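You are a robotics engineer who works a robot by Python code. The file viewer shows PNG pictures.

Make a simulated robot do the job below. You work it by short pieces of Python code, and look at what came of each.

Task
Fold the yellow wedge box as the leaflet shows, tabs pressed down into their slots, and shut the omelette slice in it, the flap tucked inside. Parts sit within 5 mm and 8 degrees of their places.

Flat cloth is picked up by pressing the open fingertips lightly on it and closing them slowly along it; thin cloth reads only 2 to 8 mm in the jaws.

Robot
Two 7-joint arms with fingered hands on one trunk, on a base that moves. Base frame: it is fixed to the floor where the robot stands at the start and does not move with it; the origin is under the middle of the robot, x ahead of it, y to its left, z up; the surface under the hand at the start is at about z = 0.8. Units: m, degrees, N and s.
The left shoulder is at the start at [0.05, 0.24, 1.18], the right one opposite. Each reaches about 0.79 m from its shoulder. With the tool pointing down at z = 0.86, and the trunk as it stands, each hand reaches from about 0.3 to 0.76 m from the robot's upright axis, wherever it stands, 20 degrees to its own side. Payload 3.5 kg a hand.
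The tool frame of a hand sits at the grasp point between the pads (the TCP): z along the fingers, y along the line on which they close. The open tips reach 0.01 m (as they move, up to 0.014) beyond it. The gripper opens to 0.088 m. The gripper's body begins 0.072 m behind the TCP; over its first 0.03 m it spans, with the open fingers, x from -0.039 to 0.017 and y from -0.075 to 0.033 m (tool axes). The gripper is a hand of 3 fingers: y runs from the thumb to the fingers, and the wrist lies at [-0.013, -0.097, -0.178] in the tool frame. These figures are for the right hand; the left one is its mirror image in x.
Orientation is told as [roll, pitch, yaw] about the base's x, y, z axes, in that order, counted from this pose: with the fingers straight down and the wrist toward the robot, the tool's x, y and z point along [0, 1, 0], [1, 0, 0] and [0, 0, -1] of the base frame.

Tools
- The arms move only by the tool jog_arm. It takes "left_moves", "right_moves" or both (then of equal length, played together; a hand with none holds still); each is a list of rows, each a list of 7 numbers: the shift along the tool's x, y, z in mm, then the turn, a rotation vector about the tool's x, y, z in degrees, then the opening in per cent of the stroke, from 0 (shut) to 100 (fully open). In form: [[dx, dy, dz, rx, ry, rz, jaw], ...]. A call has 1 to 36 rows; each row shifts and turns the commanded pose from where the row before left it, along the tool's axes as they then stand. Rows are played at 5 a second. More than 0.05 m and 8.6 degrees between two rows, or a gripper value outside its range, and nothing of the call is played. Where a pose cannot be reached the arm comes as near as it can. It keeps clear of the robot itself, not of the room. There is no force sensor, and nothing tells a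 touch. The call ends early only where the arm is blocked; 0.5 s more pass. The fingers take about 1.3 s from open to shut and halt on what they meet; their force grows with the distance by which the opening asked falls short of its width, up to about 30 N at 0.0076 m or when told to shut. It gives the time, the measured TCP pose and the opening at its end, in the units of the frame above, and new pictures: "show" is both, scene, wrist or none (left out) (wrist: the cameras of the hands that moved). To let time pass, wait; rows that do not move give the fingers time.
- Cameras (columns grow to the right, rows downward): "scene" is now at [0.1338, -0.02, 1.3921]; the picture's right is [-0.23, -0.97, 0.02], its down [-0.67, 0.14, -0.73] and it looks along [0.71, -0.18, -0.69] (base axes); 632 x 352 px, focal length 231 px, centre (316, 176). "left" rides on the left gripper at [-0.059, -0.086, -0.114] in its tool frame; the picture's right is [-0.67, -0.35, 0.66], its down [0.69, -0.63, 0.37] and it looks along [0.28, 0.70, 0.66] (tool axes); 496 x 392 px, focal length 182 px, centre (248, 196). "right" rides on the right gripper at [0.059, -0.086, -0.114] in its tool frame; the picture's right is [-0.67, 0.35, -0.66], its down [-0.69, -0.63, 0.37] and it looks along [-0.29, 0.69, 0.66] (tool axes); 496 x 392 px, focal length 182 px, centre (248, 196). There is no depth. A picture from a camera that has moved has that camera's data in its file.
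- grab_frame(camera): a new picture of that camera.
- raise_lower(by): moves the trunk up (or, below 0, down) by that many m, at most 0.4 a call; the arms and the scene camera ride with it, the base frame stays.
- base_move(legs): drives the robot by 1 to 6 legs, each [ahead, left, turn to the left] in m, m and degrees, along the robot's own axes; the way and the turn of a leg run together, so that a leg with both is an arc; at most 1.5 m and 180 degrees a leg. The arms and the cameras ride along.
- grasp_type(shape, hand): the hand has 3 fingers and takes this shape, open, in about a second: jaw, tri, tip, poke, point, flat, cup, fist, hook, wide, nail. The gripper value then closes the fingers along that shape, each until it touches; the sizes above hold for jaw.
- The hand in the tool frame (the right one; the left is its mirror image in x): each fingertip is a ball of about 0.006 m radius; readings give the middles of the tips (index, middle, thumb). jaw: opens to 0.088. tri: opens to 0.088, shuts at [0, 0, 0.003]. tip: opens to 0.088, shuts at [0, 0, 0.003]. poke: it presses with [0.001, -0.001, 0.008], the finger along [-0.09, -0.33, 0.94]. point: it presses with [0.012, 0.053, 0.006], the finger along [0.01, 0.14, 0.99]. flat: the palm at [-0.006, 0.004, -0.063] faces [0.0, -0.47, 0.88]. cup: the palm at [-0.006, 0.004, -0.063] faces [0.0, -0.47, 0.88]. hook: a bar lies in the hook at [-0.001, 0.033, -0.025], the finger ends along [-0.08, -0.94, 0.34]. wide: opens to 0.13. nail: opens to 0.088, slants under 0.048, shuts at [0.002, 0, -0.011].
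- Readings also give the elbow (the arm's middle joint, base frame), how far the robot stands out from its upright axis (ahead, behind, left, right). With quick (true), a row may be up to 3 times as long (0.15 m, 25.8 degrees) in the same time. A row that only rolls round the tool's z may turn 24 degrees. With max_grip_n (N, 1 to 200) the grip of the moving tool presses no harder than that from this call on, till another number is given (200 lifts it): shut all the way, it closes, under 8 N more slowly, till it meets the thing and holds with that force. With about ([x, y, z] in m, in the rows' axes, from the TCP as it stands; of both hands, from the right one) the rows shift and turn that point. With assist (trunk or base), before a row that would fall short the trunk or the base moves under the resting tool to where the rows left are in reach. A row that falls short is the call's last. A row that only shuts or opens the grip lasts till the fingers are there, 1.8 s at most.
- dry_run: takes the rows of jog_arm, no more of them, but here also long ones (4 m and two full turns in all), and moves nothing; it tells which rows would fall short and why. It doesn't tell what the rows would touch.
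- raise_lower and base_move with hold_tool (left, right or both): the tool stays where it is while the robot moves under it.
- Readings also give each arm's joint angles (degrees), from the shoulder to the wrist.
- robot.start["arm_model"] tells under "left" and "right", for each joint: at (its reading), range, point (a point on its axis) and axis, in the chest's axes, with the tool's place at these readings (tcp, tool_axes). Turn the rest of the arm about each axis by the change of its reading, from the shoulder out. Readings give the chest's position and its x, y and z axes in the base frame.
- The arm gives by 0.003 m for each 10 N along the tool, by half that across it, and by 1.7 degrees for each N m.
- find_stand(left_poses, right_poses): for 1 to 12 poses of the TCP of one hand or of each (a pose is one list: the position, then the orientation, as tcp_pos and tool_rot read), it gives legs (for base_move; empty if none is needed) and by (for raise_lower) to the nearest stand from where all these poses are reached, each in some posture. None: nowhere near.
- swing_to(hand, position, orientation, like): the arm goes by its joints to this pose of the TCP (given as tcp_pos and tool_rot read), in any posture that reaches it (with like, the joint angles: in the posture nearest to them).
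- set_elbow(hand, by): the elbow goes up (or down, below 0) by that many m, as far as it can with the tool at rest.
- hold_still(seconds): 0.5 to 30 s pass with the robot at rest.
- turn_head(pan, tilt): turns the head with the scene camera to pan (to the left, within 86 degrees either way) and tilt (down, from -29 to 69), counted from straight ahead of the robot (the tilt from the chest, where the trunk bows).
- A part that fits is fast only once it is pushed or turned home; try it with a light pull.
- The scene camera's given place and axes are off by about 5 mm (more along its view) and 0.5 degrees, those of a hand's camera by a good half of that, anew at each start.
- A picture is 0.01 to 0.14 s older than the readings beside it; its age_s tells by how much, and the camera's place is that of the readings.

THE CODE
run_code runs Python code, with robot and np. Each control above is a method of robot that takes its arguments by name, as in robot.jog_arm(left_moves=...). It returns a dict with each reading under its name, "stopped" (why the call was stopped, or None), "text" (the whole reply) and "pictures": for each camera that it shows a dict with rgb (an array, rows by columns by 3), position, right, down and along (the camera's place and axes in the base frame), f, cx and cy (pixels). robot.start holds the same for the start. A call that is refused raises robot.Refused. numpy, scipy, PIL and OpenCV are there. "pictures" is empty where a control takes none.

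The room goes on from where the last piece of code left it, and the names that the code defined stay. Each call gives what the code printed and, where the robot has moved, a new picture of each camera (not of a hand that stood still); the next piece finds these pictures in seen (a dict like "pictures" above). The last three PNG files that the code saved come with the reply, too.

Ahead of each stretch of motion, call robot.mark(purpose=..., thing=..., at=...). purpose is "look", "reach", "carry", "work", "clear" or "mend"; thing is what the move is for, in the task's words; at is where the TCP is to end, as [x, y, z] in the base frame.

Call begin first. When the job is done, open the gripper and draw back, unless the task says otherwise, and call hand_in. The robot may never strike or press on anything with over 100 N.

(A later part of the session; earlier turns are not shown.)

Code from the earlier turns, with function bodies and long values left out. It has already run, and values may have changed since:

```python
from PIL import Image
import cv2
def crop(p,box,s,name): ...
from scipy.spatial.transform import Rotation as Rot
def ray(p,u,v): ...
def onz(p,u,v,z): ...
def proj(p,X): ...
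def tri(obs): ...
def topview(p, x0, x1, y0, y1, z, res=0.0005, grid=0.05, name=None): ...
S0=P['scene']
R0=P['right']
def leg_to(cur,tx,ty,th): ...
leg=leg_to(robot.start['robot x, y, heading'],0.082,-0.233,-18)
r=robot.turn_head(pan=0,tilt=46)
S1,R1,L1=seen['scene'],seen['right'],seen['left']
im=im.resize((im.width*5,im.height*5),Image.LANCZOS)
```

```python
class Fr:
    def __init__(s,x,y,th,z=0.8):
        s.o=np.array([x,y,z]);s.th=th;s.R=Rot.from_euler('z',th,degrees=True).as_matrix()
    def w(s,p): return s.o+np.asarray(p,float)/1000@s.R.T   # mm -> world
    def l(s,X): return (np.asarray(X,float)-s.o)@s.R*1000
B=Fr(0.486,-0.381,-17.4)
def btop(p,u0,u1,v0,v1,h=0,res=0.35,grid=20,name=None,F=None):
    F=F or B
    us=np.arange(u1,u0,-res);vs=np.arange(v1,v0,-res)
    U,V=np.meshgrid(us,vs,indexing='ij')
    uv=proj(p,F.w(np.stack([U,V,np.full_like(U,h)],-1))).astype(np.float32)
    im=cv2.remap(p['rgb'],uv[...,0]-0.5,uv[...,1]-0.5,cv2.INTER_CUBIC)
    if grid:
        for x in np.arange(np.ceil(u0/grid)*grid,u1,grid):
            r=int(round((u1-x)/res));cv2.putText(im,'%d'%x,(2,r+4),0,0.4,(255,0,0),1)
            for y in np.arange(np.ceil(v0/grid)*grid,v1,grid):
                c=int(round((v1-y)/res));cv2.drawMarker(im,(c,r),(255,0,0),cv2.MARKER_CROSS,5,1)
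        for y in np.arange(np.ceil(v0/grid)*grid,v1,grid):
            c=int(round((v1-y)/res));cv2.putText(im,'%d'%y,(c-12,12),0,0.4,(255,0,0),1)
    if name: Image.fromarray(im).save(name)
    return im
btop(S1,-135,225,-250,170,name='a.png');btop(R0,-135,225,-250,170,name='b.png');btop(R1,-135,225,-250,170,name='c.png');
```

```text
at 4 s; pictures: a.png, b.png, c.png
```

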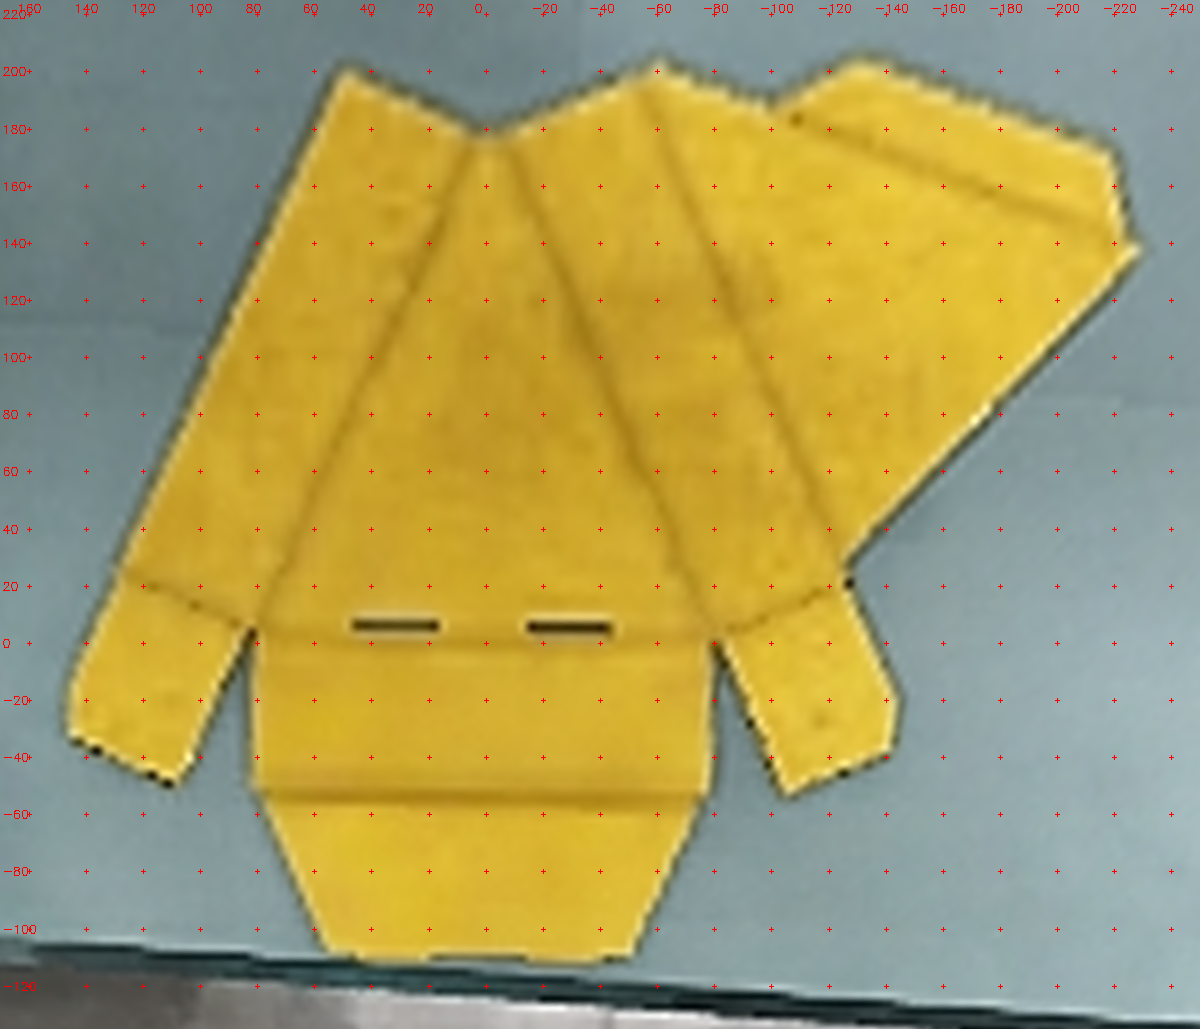

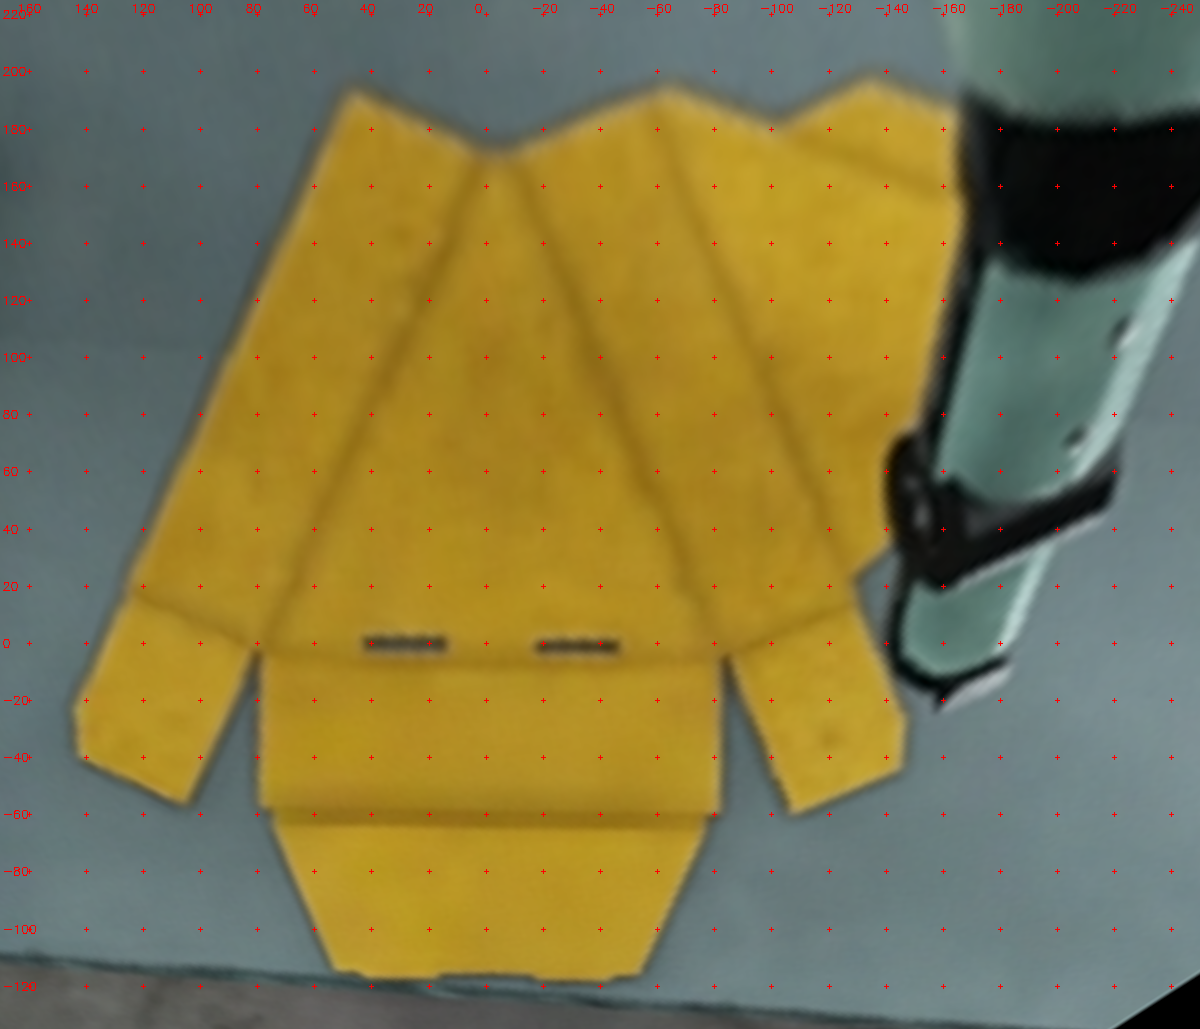

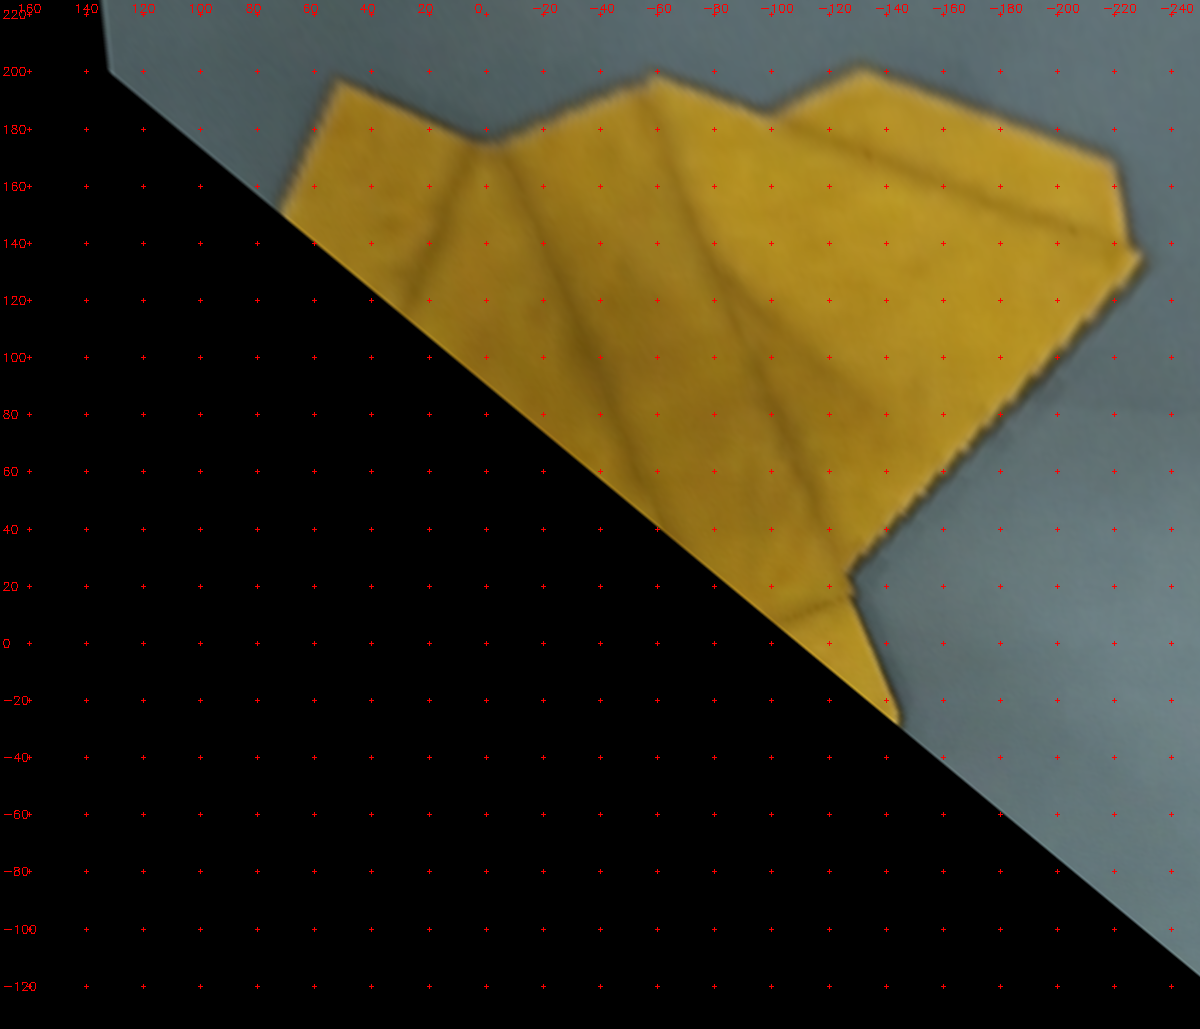

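```python
from scipy.spatial.transform import Slerp
from scipy.optimize import least_squares
RT0=np.array([[0,1,0],[1,0,0],[0,0,-1.]]).T
def rpy2R(r): return Rot.from_euler('xyz',r,degrees=True).as_matrix()@RT0
def R2rpy(R): return Rot.from_matrix(R@RT0.T).as_euler('xyz',degrees=True)
def ori(psi,tau=0,rho=0,F=None):
    F=F or B
    return Rot.from_euler('ZYX',[F.th+psi,-tau,rho],degrees=True).as_matrix()@RT0
last=r
def meas(h,rr=None):
    rr=rr or last
    return np.array(rr[h+'_tcp_pos']),rpy2R(rr[h+'_tool_rot'])
CMD={h:[*meas(h),100.] for h in('left','right')}
def tips(h,rr=None,F=None):
    rr=rr or last; p,R=meas(h,rr)
    return (F or B).l(p+np.array(rr[h+'_fingertips'])@R.T)
def at(pt,R,off=(0,0,0),F=None):
    # TCP such that tool point off (mm) is at box point pt (mm)
    return (F or B).w(pt)-R@np.asarray(off,float)/1000
def seg(a,b,n=None,v=35,w=7.5,ease=False):
    p0,R0_,g0=a;p1,R1_,g1=b
    ang=np.degrees(Rot.from_matrix(R0_.T@R1_).magnitude());d=np.linalg.norm(p1-p0)*1000
    if n is None: n=max(1,int(np.ceil(max(d/v,ang/w)*(1.15 if ease else 1))))
    rv=Rot.from_matrix(R0_.T@R1_).as_rotvec();out=[]
    for i in range(1,n+1):
        t=i/n
        out.append([p0+(p1-p0)*t,R0_@Rot.from_rotvec(rv*t).as_matrix(),g0+(g1-g0)*t])
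    return out
def path(h,wps,start=None):
    cur=start or CMD[h];out=[]
    for wp in wps:
        kw=wp[3] if len(wp)>3 else {}
        b=[np.asarray(wp[0],float),wp[1],cur[2] if wp[2] is None else float(wp[2])]
        out+=seg(cur,b,**kw);cur=b
    return out
def rows(h,poses,start=None):
    p,R,g=start or CMD[h];out=[]
    for q,Q,gg in poses:
        out.append([*map(float,R.T@(q-p)*1000),*map(float,np.degrees(Rot.from_matrix(R.T@Q).as_rotvec())),float(np.clip(gg,0,100))]);p,R=q,Q
    return out
def status(rr=None):
    rr=rr or last
    print('t',rr['time'],'stopped',rr['stopped'])
    for h in('left','right'):
        p,R=meas(h,rr)
        print(h,'tcp',B.l(p).round(1),'err',((p-CMD[h][0])@B.R*1000).round(1),'rot err',(np.degrees(Rot.from_matrix(R@CMD[h][1].T).as_rotvec())@B.R).round(1),'open',rr[h+'_opening'],'q',rr[h+'_joint angles'])
        print('   tips',tips(h,rr).round(1).tolist(),'tool',rr[h+'_fingertips'])
def go(left=None,right=None,dry=False,**kw):
    global last
    n=max(len(left or []),len(right or []));PP={}
    for h,ps in(('left',left),('right',right)):
        if ps: PP[h]=list(ps)+[ps[-1]]*(n-len(ps))
    if dry:
        rr=robot.dry_run(**{h+'_moves':rows(h,ps) for h,ps in PP.items()});print(n,'rows;',rr['text']);return rr
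    for i in range(0,n,36):
        a={h+'_moves':rows(h,ps[i:i+36]) for h,ps in PP.items()}
        rr=robot.jog_arm(**a,**kw);last=rr
        for h,ps in PP.items(): CMD[h]=list(ps[i:i+36][-1])
        if rr['stopped']: print('STOPPED',rr['stopped']);print(rr['text']);break
    status();return rr
AM=robot.start['arm_model']
def fk(h,q,rr=None):
    rr=rr or last;m=AM[h];T=np.eye(4);pts=[]
    for i in range(7):
        a=np.array(m['axis'][i]);a/=np.linalg.norm(a);c=np.array(m['point'][i])
        pts.append((T@np.r_[c,1])[:3])
        Rm=Rot.from_rotvec(a*np.radians(q[i]-m['at'][i])).as_matrix();G=np.eye(4);G[:3,:3]=Rm;G[:3,3]=c-Rm@c;T=T@G
    p=(T@np.r_[m['tcp'],1])[:3];R=T[:3,:3]@np.array(m['tool_axes']).T
    C=np.array(rr['chest axes']).T;c0=np.array(rr['chest position'])
    return c0+C@p,C@R,c0+np.array(pts)@C.T
def ik(h,p,R,q0=None,wq=0.002):
    q0=np.array(last[h+'_joint angles'] if q0 is None else q0,float);rg=np.array(AM[h]['range'])
    def f(q):
        a,A,_=fk(h,q);return np.r_[(a-p)*1000,np.degrees(Rot.from_matrix(A@R.T).as_rotvec())*3,wq*(q-q0)]
    s=least_squares(f,np.clip(q0,rg[:,0]+3,rg[:,1]-3),bounds=(rg[:,0]+2,rg[:,1]-2))
    return s.x,np.linalg.norm(s.fun[:6])
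for h in('left','right'):
    p,R,pts=fk(h,last[h+'_joint angles']);print(p,meas(h)[0],R2rpy(R))
RL=ori(-85,30);RR=ori(60,0)
pl=at((112,105,45),RL,(0,-28,0));pr=at((32,-12,50),RR,(0,30,0))
for h,p,R in(('left',pl,RL),('right',pr,RR)):
    q,e=ik(h,p,R);print(h,q.round(),e,B.l(fk(h,q)[2][[1,3,5]]).round())
go(left=path('left',[(pl,RL,50)]),right=path('right',[(pr,RR,60)]),dry=True);
```

```text
[ 0.66180823 -0.00675928  1.01741805] [ 0.6645 -0.0067  1.0147] [-6.81149244e-03 -4.89049746e-02 -1.78743483e+01]
[ 0.35722439 -0.73557542  1.07419405] [ 0.3596 -0.7358  1.0716] [ -0.02106032  -0.03956214 -17.84664871]
left [ 42.  17. -11.  63. 113. -89. -51.] 0.0003713434378313881 [[-372.  264.  382.]
 [-169.  315.  163.]
 [ 112.  254.  165.]]
right [-64. 145.  46. 124. 162.   7. -69.] 141.17151717607035 [[-406. -212.  391.]
 [-205. -408.  504.]
 [ -94. -236.  303.]]
12 rows; right hand would fall short: row 8, 9, 10, 11, 12 (row 8: joint 1, 2 at its end (1 is at the shoulder); short by 0.009 m and 1.0 degrees; another posture of the arm reaches the last pose; with assist the robot looks for a place from which the rows are in reach)
left fingertips at the last pose, as now bent (base frame): [[0.603, -0.379, 0.883], [0.617, -0.384, 0.882], [0.627, -0.296, 0.834]]
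right fingertips at the last pose, as now bent (base frame): [[0.522, -0.385, 0.851], [0.532, -0.395, 0.85], [0.453, -0.456, 0.851]]
at 4 s; pictures: scene
```

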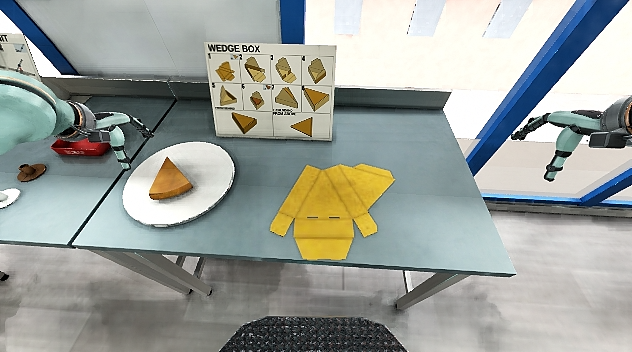

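```python
rng=np.random.default_rng(0)
def iks(h,p,R,n=25):
    rg=np.array(AM[h]['range']);out=[]
    for i in range(n):
        q0=rng.uniform(rg[:,0]*0.7,rg[:,1]*0.7);q,e=ik(h,p,R,q0)
        if e<1: out.append(q)
    out.sort(key=lambda q:(q[5]>0,q[1]))
    return out
for q in iks('right',pr,RR): print(q.round(),B.l(fk('right',q)[2][3]).round())
def track(h,poses,q0=None,verbose=True):
    q=np.array(last[h+'_joint angles'] if q0 is None else q0,float);o=[]
    for p,R,g in poses:
        q,e=ik(h,p,R,q,wq=0.02);o.append((q,e))
        if verbose: print(q.round(),round(e,1),B.l(fk(h,q)[2][3]).round())
    return o
print()
_=track('right',path('right',[(pr,RR,60)]))
```

```text
[  24.  -21.    9.  106.   54. -125.  -12.] [-284. -102.  116.]
[  23.   -6.   -4.  106.   63. -118.   -1.] [-274. -174.  100.]
[  25.    4.  -12.  106.   67. -111.    4.] [-261. -220.  102.]
[  25.    5.  -12.  106.   68. -110.    5.] [-260. -224.  102.]
[  26.   11.  -17.  106.   70. -105.    8.] [-251. -252.  109.]
[  27.   13.  -19.  106.   70. -103.    9.] [-247. -262.  112.]
[ 106.   40. -131.  107.    5.  -13.  110.] [ -82. -286.  460.]
[ 101.   44. -124.  107.   31.  -15.   80.] [ -85. -309.  442.]
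[ 57.  48. -67. 107.  73. -55.  26.] [-149. -382.  270.]
[ 72.  51. -86. 108.  70. -41.  33.] [-122. -376.  331.]
[  32.   24.  -29.  106. -162.   92.  139.] [-225. -309.  138.]
[  32.   24.  -29.  106. -162.   92.  139.] [-225. -309.  138.]
[  34.   28.  -33.  106. -158.   87.  144.] [-215. -325.  151.]
[  35.   30.  -35.  106. -156.   86.  146.] [-212. -331.  156.]
[  51.   45.  -59.  107. -139.   62.  170.] [-162. -378.  242.]
[  97.   47. -117.  107. -143.   19. -127.] [ -90. -327.  423.]
[  86.   50. -104.  108. -133.   28. -150.] [-102. -354.  385.]
[  70.   51.  -84.  108. -132.   43. -170.] [-125. -378.  323.]
[  71.   51.  -84.  108. -132.   42. -170.] [-125. -378.  325.]

[  0. 135. -10. 124. 102. -25.  46.] 0.0 [-342. -433.  584.]
[-10. 136.  -1. 125.  93. -21.  51.] 0.0 [-321. -428.  581.]
[-20. 137.   8. 126.  83. -19.  58.] 0.0 [-298. -426.  574.]
[-31. 138.  18. 125.  73. -19.  65.] 0.0 [-275. -423.  563.]
[-42. 140.  28. 124.  65. -18.  70.] 0.0 [-252. -417.  550.]
[-51. 143.  36. 122.  58. -18.  73.] 0.0 [-228. -409.  536.]
[-61. 145.  46. 119.  57. -20.  70.] 0.0 [-208. -405.  513.]
[-64. 145.  48. 120.  49. -17.  72.] 22.0 [-205. -407.  505.]
[-64. 145.  48. 121.  39. -13.  77.] 50.5 [-205. -407.  505.]
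[-64. 145.  47. 123.  28. -11.  82.] 80.0 [-205. -408.  505.]
[-64. 145.  47. 124.  19.  -9.  87.] 110.2 [-205. -407.  505.]
[-64. 145.  48. 125.  10.  -8.  91.] 141.0 [-205. -407.  505.]
at 4 s; pictures: none, as the robot has not moved
```

```python
pr=at((28,-18,65),RR,(0,30,0))
qt,e=ik('right',pr,RR,[35,30,-35,106,77,-86,17],wq=0.02);print(qt.round(),e)
q0=np.array(last['right_joint angles'])
for t in np.linspace(0,1,11):
    p,R,pts=fk('right',q0+(qt-q0)*t);print(B.l(p).round(),B.l(pts[3]).round(),B.l(pts[5]).round())
_=track('left',path('left',[(pl,RL,50)]))
```

```text
[ 36.  32. -34. 109.  76. -87.  18.] 0.0007511189942960191
[ -17. -377.  274.] [-364. -433.  587.] [-114. -389.  452.]
[ -17. -379.  247.] [-362. -467.  545.] [-109. -402.  426.]
[ -14. -374.  216.] [-356. -492.  497.] [-101. -406.  397.]
[ -10. -360.  184.] [-345. -507.  447.] [ -90. -403.  366.]
[  -4. -337.  153.] [-330. -513.  395.] [ -77. -389.  334.]
[   3. -305.  123.] [-311. -507.  344.] [ -64. -367.  305.]
[   9. -265.   98.] [-290. -491.  296.] [ -50. -335.  279.]
[  14. -218.   79.] [-268. -466.  253.] [ -38. -294.  259.]
[  18. -164.   66.] [-246. -431.  216.] [ -29. -246.  246.]
[  18. -105.   61.] [-226. -389.  186.] [ -24. -192.  240.]
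[ 13. -44.  65.] [-209. -340.  163.] [ -24. -134.  243.]
[ 27.  79. -13. 113.  88. -76.  51.] 0.0 [-287.  550.  332.]
[ 26.  74. -14. 113.  86. -72.  44.] 0.0 [-281.  543.  310.]
[ 27.  70. -15. 113.  86. -68.  36.] 0.0 [-274.  534.  289.]
[ 27.  65. -16. 111.  87. -65.  27.] 0.0 [-266.  523.  268.]
[ 28.  60. -18. 109.  89. -63.  17.] 0.0 [-257.  510.  248.]
[ 29.  56. -19. 105.  92. -62.   7.] 0.0 [-247.  494.  230.]
[ 31.  51. -20. 101.  96. -61.  -4.] 0.0 [-236.  475.  213.]
[ 32.  45. -21.  96. 101. -63. -15.] 0.0 [-224.  453.  198.]
[ 34.  40. -22.  90. 106. -65. -26.] 0.0 [-211.  429.  186.]
[ 37.  34. -22.  83. 112. -69. -36.] 0.0 [-197.  402.  178.]
[ 40.  29. -23.  74. 117. -74. -45.] 0.0 [-180.  373.  175.]
[ 44.  23. -22.  63. 121. -80. -55.] 0.0 [-162.  340.  178.]
at 4 s; pictures: none, as the robot has not moved
```

```python
robot.mark(purpose='reach',thing='box floor (to hold it down)',at=pr.round(4).tolist())
last=robot.grasp_type(shape='nail',hand='right')
last=robot.swing_to(hand='right',position=pr.tolist(),orientation=R2rpy(RR).tolist(),like=qt.tolist())
CMD['right']=[pr,RR,100.]
status()
robot.mark(purpose='reach',thing='left wall of the box',at=pl.round(4).tolist())
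last=robot.grasp_type(shape='nail',hand='left')
status()
go(left=path('left',[(pl,RL,50)]));
```

```text
t 7.9 stopped None
left tcp [ 58.4 410.3 214.2] err [-0.  -0.2 -0.5] rot err [-0.1  0.   0. ] open 0.0877 q [26.6, 83.5, -12.9, 113.4, 89.6, -79.4, 58.3]
   tips [[107.8, 405.2, 211.7], [108.3, 418.5, 212.0], [8.9, 411.0, 213.4]] tool [[-0.0048, 0.0495, 0.0024], [0.0085, 0.0499, 0.0021], [0.0003, -0.0495, 0.0009]]
right tcp [ 12.3 -44.5  65.1] err [-0.7 -0.5  0.1] rot err [0.1 0.2 0. ] open 0.086 q [36.6, 34.1, -36.1, 110.1, 76.5, -85.2, 19.2]
   tips [[35.7, -3.0, 64.0], [17.1, -51.2, 104.9], [-13.0, -87.4, 63.8]] tool [[0.0004, 0.0476, 0.0011], [-0.0074, -0.0034, -0.0398], [0.0004, -0.0498, 0.0013]]
t 8.8 stopped None
left tcp [ 58.4 410.3 214.2] err [-0.  -0.2 -0.5] rot err [-0.1  0.   0. ] open 0.0864 q [26.6, 83.5, -12.9, 113.4, 89.6, -79.4, 58.3]
   tips [[106.7, 409.9, 212.2], [55.7, 416.9, 252.4], [8.9, 411.0, 213.4]] tool [[-0.0001, 0.0483, 0.0019], [0.0064, -0.0028, -0.0382], [0.0003, -0.0495, 0.0009]]
right tcp [ 12.2 -44.4  65. ] err [-0.8 -0.4  0. ] rot err [0.1 0.2 0. ] open 0.086 q [36.7, 34.0, -36.1, 110.1, 76.5, -85.2, 19.2]
   tips [[35.7, -2.9, 63.9], [17.1, -51.1, 104.8], [-13.0, -87.3, 63.7]] tool [[0.0004, 0.0476, 0.0011], [-0.0074, -0.0034, -0.0398], [0.0004, -0.0498, 0.0013]]
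t 12.2 stopped None
left tcp [113.9  81.   61.3] err [-0.2  0.1  2.3] rot err [ 0.  -0.  -0.1] open 0.0424 q [44.3, 25.3, -25.3, 65.1, 123.0, -77.3, -54.8]
   tips [[115.1, 62.5, 83.2], [118.8, 104.3, 93.8], [111.1, 111.3, 57.2]] tool [[-0.0004, 0.027, -0.0097], [0.0069, -0.0035, -0.0396], [-0.0002, -0.0284, -0.0117]]
right tcp [ 14.5 -45.1  63.4] err [ 1.5 -1.2 -1.6] rot err [0.1 0.2 0. ] open 0.086 q [36.6, 33.9, -36.2, 109.9, 76.3, -85.0, 19.0]
   tips [[37.9, -3.7, 62.3], [19.3, -51.9, 103.2], [-10.8, -88.1, 62.1]] tool [[0.0004, 0.0476, 0.0011], [-0.0074, -0.0034, -0.0398], [0.0004, -0.0498, 0.0013]]
at 12 s; pictures: scene, right, left
```

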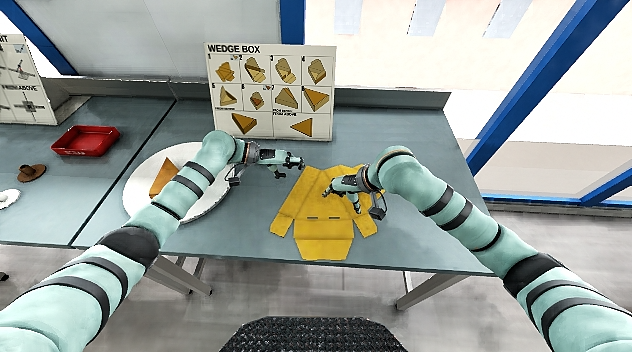

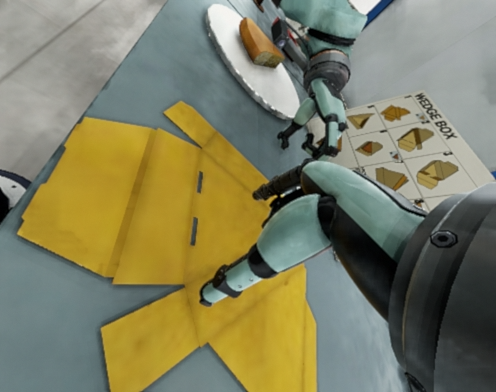

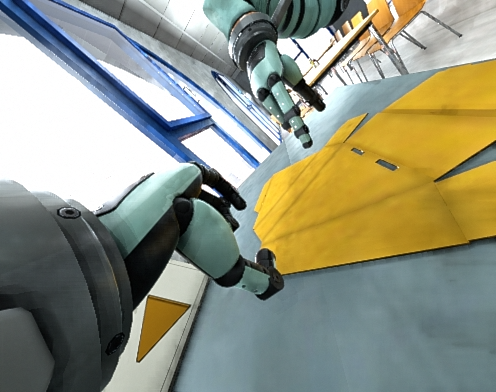

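```python
S2,R2,L2=seen['scene'],seen['right'],seen['left']
print(last['text'])
crop(L2,(180,50,496,320),4,'a.png')
crop(R2,(0,80,330,392),4,'b.png')
crop(L2,(190,150,310,310),7,'c.png')
```

```text
time: 12.2
left_tcp_pos: [0.6189, -0.3378, 0.8613]
left_tool_rot: [0.0, -30.0, -102.5]
left_opening: 0.0424
left_shape: nail
left_fingertips: [[-0.0004, 0.027, -0.0097], [0.0069, -0.0035, -0.0396], [-0.0002, -0.0284, -0.0117]]
left_joint angles: [44.3, 25.3, -25.3, 65.1, 123.0, -77.3, -54.8]
left_elbow: [0.4347, -0.001, 0.9818]
right_tcp_pos: [0.4863, -0.4284, 0.8634]
right_tool_rot: [0.2, 0.0, 42.6]
right_opening: 0.086
right_shape: nail
right_fingertips: [[0.0004, 0.0476, 0.0011], [-0.0074, -0.0034, -0.0398], [0.0004, -0.0498, 0.0013]]
right_joint angles: [36.6, 33.9, -36.2, 109.9, 76.3, -85.0, 19.0]
right_elbow: [0.1833, -0.6548, 0.973]
left joints allow a turn about the tool's z of: [50.0, -160.0]
trunk travel left (down, up): [-0.257, 0.197]
robot x, y, heading: [0.0875, -0.2293, -17.8]
stands out: [0.593, 0.258, 0.401, 0.446]
chest position: [0.0886, -0.2295, 1.1822]
chest axes: [[0.9463, -0.3053, -0.1061], [0.3071, 0.9517, 0.0001], [0.1009, -0.0327, 0.9944]]
head pan, tilt: [0.0, 45.9]
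at 12 s; pictures: a.png, b.png, c.png
```

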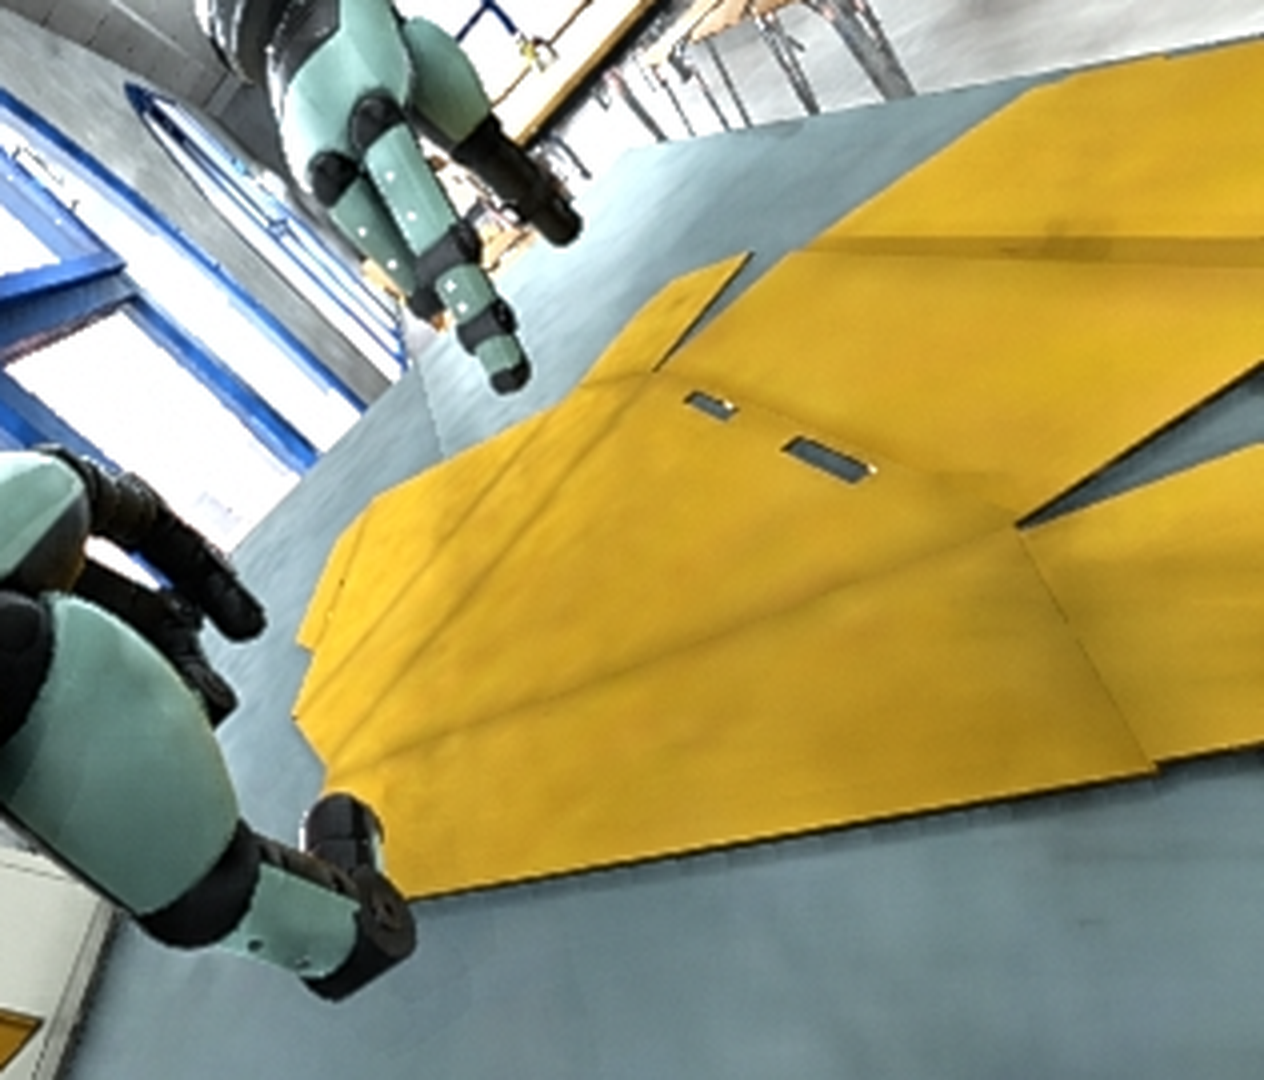

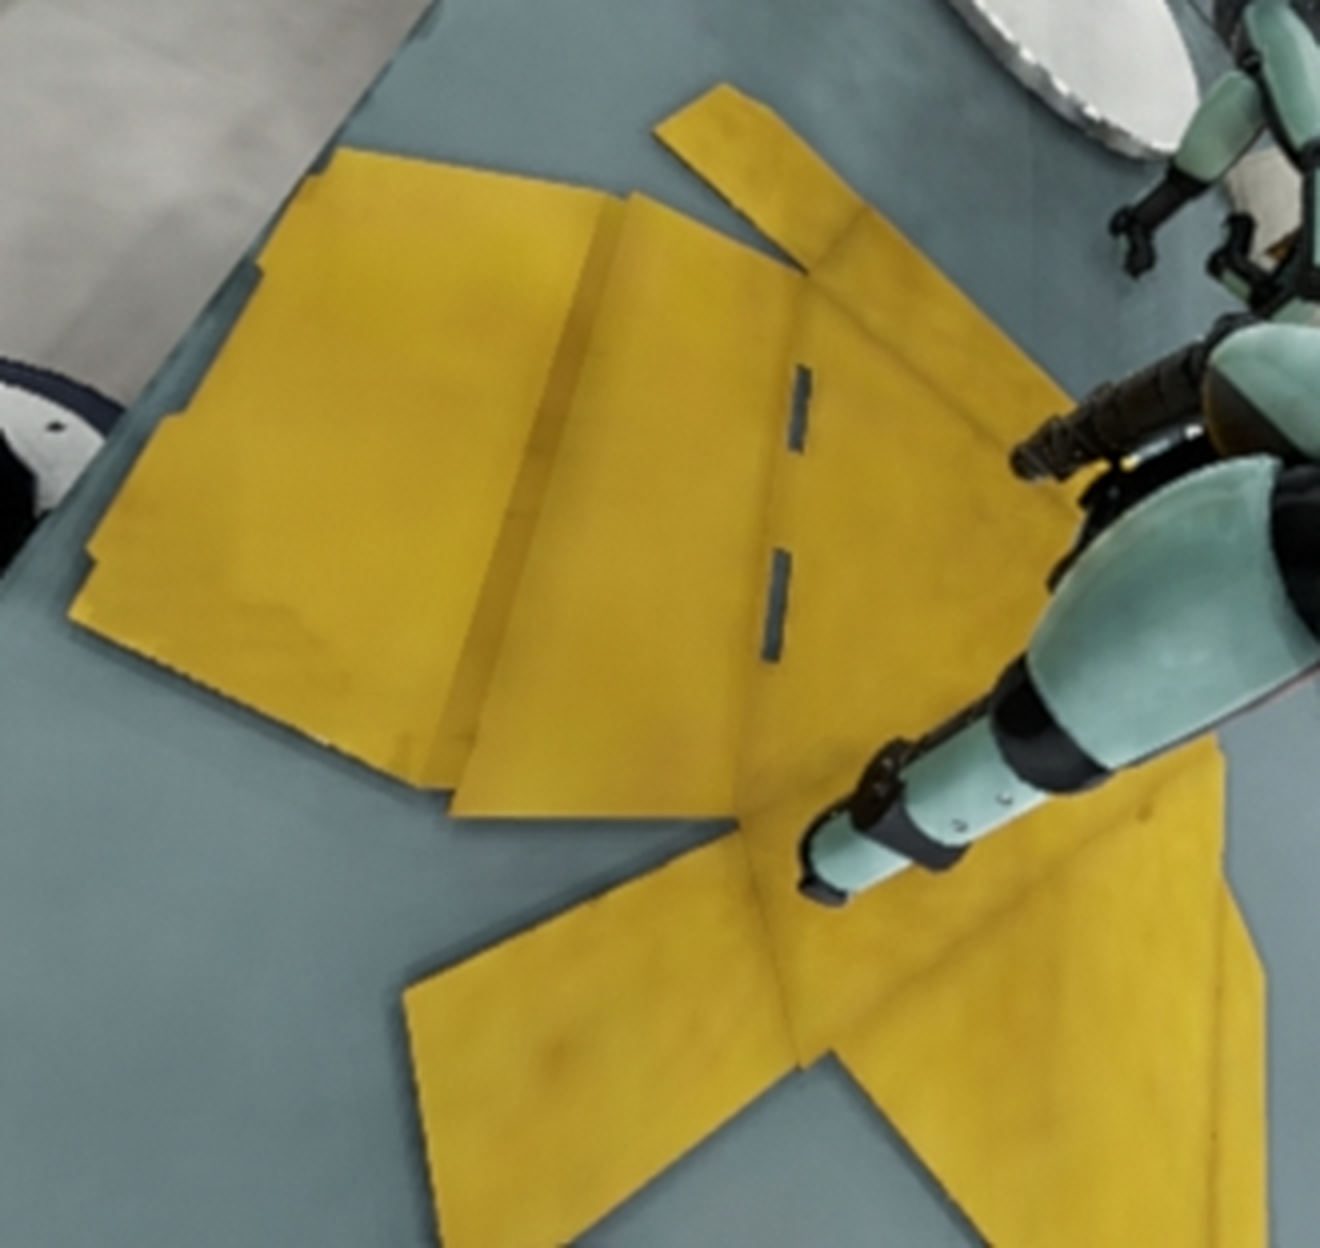

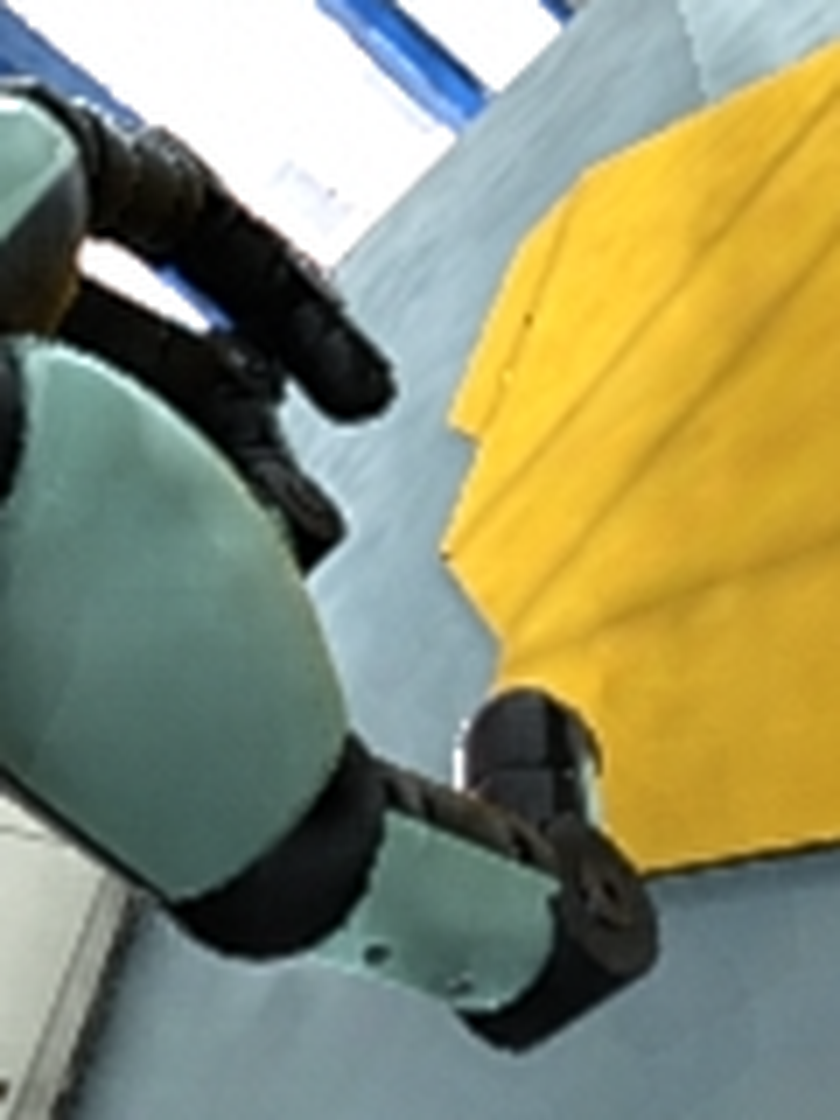

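```python
OBS=[]
def addcrop(p,cam,x0,y0,s,d):
    for k,(x,y) in d.items(): OBS.append((p,cam,k,x0+x/s,y0+y/s))
def addtop(p,cam,d):
    for k,(c,r_) in d.items():
        uv=proj(p,B.w([225-0.35*r_,170-0.35*c,0]));OBS.append((p,cam,k,*uv))
addcrop(L2,'left',180,50,4,dict(nL=(1017,525),wLr=(1158,771),nR=(654,371),eRi=(751,252),bR=(790,253),sL=(830,459),sR=(710,405),apex=(326,770),lidF=(295,717),fN=(310,650),f1=(298,640),lidC=(378,494),iR=(1035,87)))
addcrop(R2,'right',0,80,4,dict(nL=(806,273),eLi=(653,131),eLo=(725,84),wLr=(868,204),bL=(633,192),iL=(337,148),iR=(69,613),bR=(449,815),nR=(738,822),eRi=(403,993),lidN=(832,1050),sL=(800,408),sR=(776,605),lidF=(1224,757),fN=(1224,878),f1=(1265,970)))
addtop(S1,'scene',dict(nL=(255,628),wLr=(120,573),eLi=(178,788),eLo=(66,738),bL=(252,790),iL=(330,953),iR=(632,958),bR=(711,795),nR=(716,638),eRi=(786,800),eRo=(893,752),lidN=(846,568),lidC=(1141,250),f2=(1113,152),f1=(862,56),fN=(770,104),lidF=(660,62),apex=(490,137),wLf=(345,64),sL=(396,626),sR=(570,628)))
addtop(R0,'right',dict(nL=(259,650),wLr=(130,590),eLi=(187,806),eLo=(77,758),bL=(260,806),iL=(336,970),iR=(641,973),bR=(720,815),nR=(725,655),eRi=(792,815),eRo=(904,768),lidN=(852,580),f1=(872,76),fN=(778,124),lidF=(670,87),apex=(497,153),wLf=(353,89),sL=(405,644),sR=(577,647)))
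addtop(R1,'right',dict(wLf=(338,80),apex=(485,143),lidF=(655,73),fN=(770,117),f1=(862,66),f2=(1115,162),lidC=(1145,255),lidN=(848,575)))
names=sorted({o[2] for o in OBS});cams=['scene','left','right']
def corr(p,c):
    A=np.stack([p['right'],p['down'],p['along']],1)
    A2=A@Rot.from_rotvec(np.radians(c[3:6])).as_matrix()
    q=dict(p);q['position']=p['position']+A@c[:3]/1000;q['right'],q['down'],q['along']=A2.T;return q
X0=np.array([B.l(onz(*[(o[0],o[3],o[4]) for o in OBS if o[2]==k][-1],0.8)) for k in names])
views=[S1,R0,R1,L2,R2]
def res(x):
    X=x[:len(names)*3].reshape(-1,3);C=x[len(names)*3:len(names)*3+18].reshape(3,6);V=x[len(names)*3+18:].reshape(-1,6);o=[]
    pc={id(p):None for p in views}
    for p,cam,k,u,v in OBS:
        if pc[id(p)] is None: pc[id(p)]=corr(p,C[cams.index(cam)]+V[[id(a) for a in views].index(id(p))])
        o+=list((proj(pc[id(p)],B.w(X[names.index(k)]))-[u,v])/0.5)
    o+=list((C/np.array([[4,4,6,.4,.4,.4],[2,2,3,.25,.25,.25],[2,2,3,.25,.25,.25]])).ravel())
    o+=list((V/np.array([.6,.6,.6,.1,.1,.1])).ravel())
    return np.array(o)
s=least_squares(res,np.r_[X0.ravel(),np.zeros(18+30)],loss='soft_l1')
X=s.x[:len(names)*3].reshape(-1,3);C=s.x[len(names)*3:len(names)*3+18].reshape(3,6)
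for k,x in zip(names,X): print(k,x.round(1))
print(C.round(2));print(s.x[-30:].reshape(-1,6).round(2));print(np.std(s.fun[:len(OBS)*2])*0.5)
```

```text
apex [170.4  -3.    1.5]
bL [-56.9  79.2  -1. ]
bR [-58.7 -81.6  -0.6]
eLi [-56.4 104.9  -0.6]
eLo [-39.2 144.   -1.8]
eRi [ -58.2 -108.1   -0.5]
eRo [ -43.3 -145.1    1.2]
f1 [ 197.4 -132.5    1. ]
f2 [ 165.2 -220.4    1.2]
fN [ 180.6 -101.5    1.7]
iL [-114.4   51.8   -0.2]
iR [-115.2  -53.4    0. ]
lidC [ 130.9 -231.     2.4]
lidF [194.8 -61.5   0.3]
lidN [  22.4 -127.8    1.2]
nL [-2.5 79.2 -0.1]
nR [ -3.9 -83.1   0. ]
sL [-0.1 28.7 -0.8]
sR [ -0.6 -32.2  -0.3]
wLf [191.6  47.1   2.4]
wLr [ 18.6 125.6  -1. ]
[[ 0.35  0.85 -1.4  -0.35  0.12 -0.32]
 [-0.96 -0.29 -1.48  0.07  0.    0.14]
 [-1.69 -0.51  1.03 -0.    0.01 -0.24]]
[[ 0.01  0.02 -0.01 -0.02  0.01 -0.02]
 [ 0.37 -0.19  0.01  0.05  0.05 -0.  ]
 [-0.17  0.04  0.05 -0.03 -0.02 -0.  ]
 [-0.08 -0.03 -0.05  0.01  0.    0.02]
 [-0.3   0.09 -0.02 -0.02 -0.02 -0.02]]
0.2809720771720269
at 12 s; pictures: none, as the robot has not moved
```

```python
CC={c:C[i].copy() for i,c in enumerate(cams)}
o=B.w([-5.5,-2,0]);B=Fr(o[0],o[1],-17.8)
PT={k:B.l(Fr(0.486,-0.381,-17.4).w(x)) for k,x in zip(names,X)}
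print({k:v.round(1).tolist() for k,v in PT.items()})
def toolview(p,cam,h,xplane=0,rr=None,res=0.15,yr=(-90,80),zr=(-100,25),name=None):
    pc=corr(p,CC[cam]);t,R=meas(h,rr)
    ys=np.arange(*yr,res);zs=np.arange(*zr,res);Z,Y=np.meshgrid(zs,ys,indexing='ij')
    W=t+np.stack([np.full_like(Y,xplane),Y,Z],-1)/1000@R.T
    uv=proj(pc,W).astype(np.float32);im=cv2.remap(p['rgb'],uv[...,0]-.5,uv[...,1]-.5,cv2.INTER_CUBIC)
    for y in range(yr[0],yr[1],10):
        cv2.putText(im,str(y),(int((y-yr[0])/res)-8,12),0,0.4,(255,0,0),1)
        for z in range(zr[0],zr[1],10): cv2.drawMarker(im,(int((y-yr[0])/res),int((z-zr[0])/res)),(255,0,0),cv2.MARKER_CROSS,5,1)
    for z in range(zr[0],zr[1],10): cv2.putText(im,str(z),(2,int((z-zr[0])/res)+4),0,0.4,(255,0,0),1)
    for tp in (rr or last)[h+'_fingertips']: cv2.circle(im,(int((tp[1]*1000-yr[0])/res),int((tp[2]*1000-zr[0])/res)),int(6/res),(255,0,255),1)
    if name: Image.fromarray(im).save(name)
    return im
def handview(p,cam,h,rr=None,res=0.15,yr=(-110,80),zr=(-140,25),name=None,xplane=0):
    pc=corr(p,CC[cam]);t,R=meas(h,rr)
    return toolview(p,cam,h,xplane,rr,res,yr,zr,name)
toolview(L2,'left','left',name='a.png');handview(R2,'right','left',name='b.png');handview(S2,'scene','left',name='c.png');
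```

```text
{'apex': [175.9, 0.2, 1.5], 'bL': [-51.9, 80.8, -1.0], 'bR': [-52.6, -80.0, -0.6], 'eLi': [-51.7, 106.5, -0.6], 'eLo': [-34.7, 145.8, -1.8], 'eRi': [-52.0, -106.5, -0.5], 'eRo': [-36.8, -143.4, 1.2], 'f1': [203.8, -129.0, 1.0], 'f2': [172.3, -217.2, 1.2], 'fN': [186.7, -98.2, 1.7], 'iL': [-109.3, 53.0, -0.2], 'iR': [-109.3, -52.2, 0.0], 'lidC': [138.0, -228.0, 2.4], 'lidF': [200.7, -58.1, 0.3], 'lidN': [28.8, -125.6, 1.2], 'nL': [2.4, 81.2, -0.1], 'nR': [2.2, -81.1, 0.0], 'sL': [5.2, 30.8, -0.8], 'sR': [5.2, -30.1, -0.3], 'wLf': [196.7, 50.5, 2.4], 'wLr': [23.2, 127.8, -1.0]}
at 12 s; pictures: a.png, b.png, c.png
```

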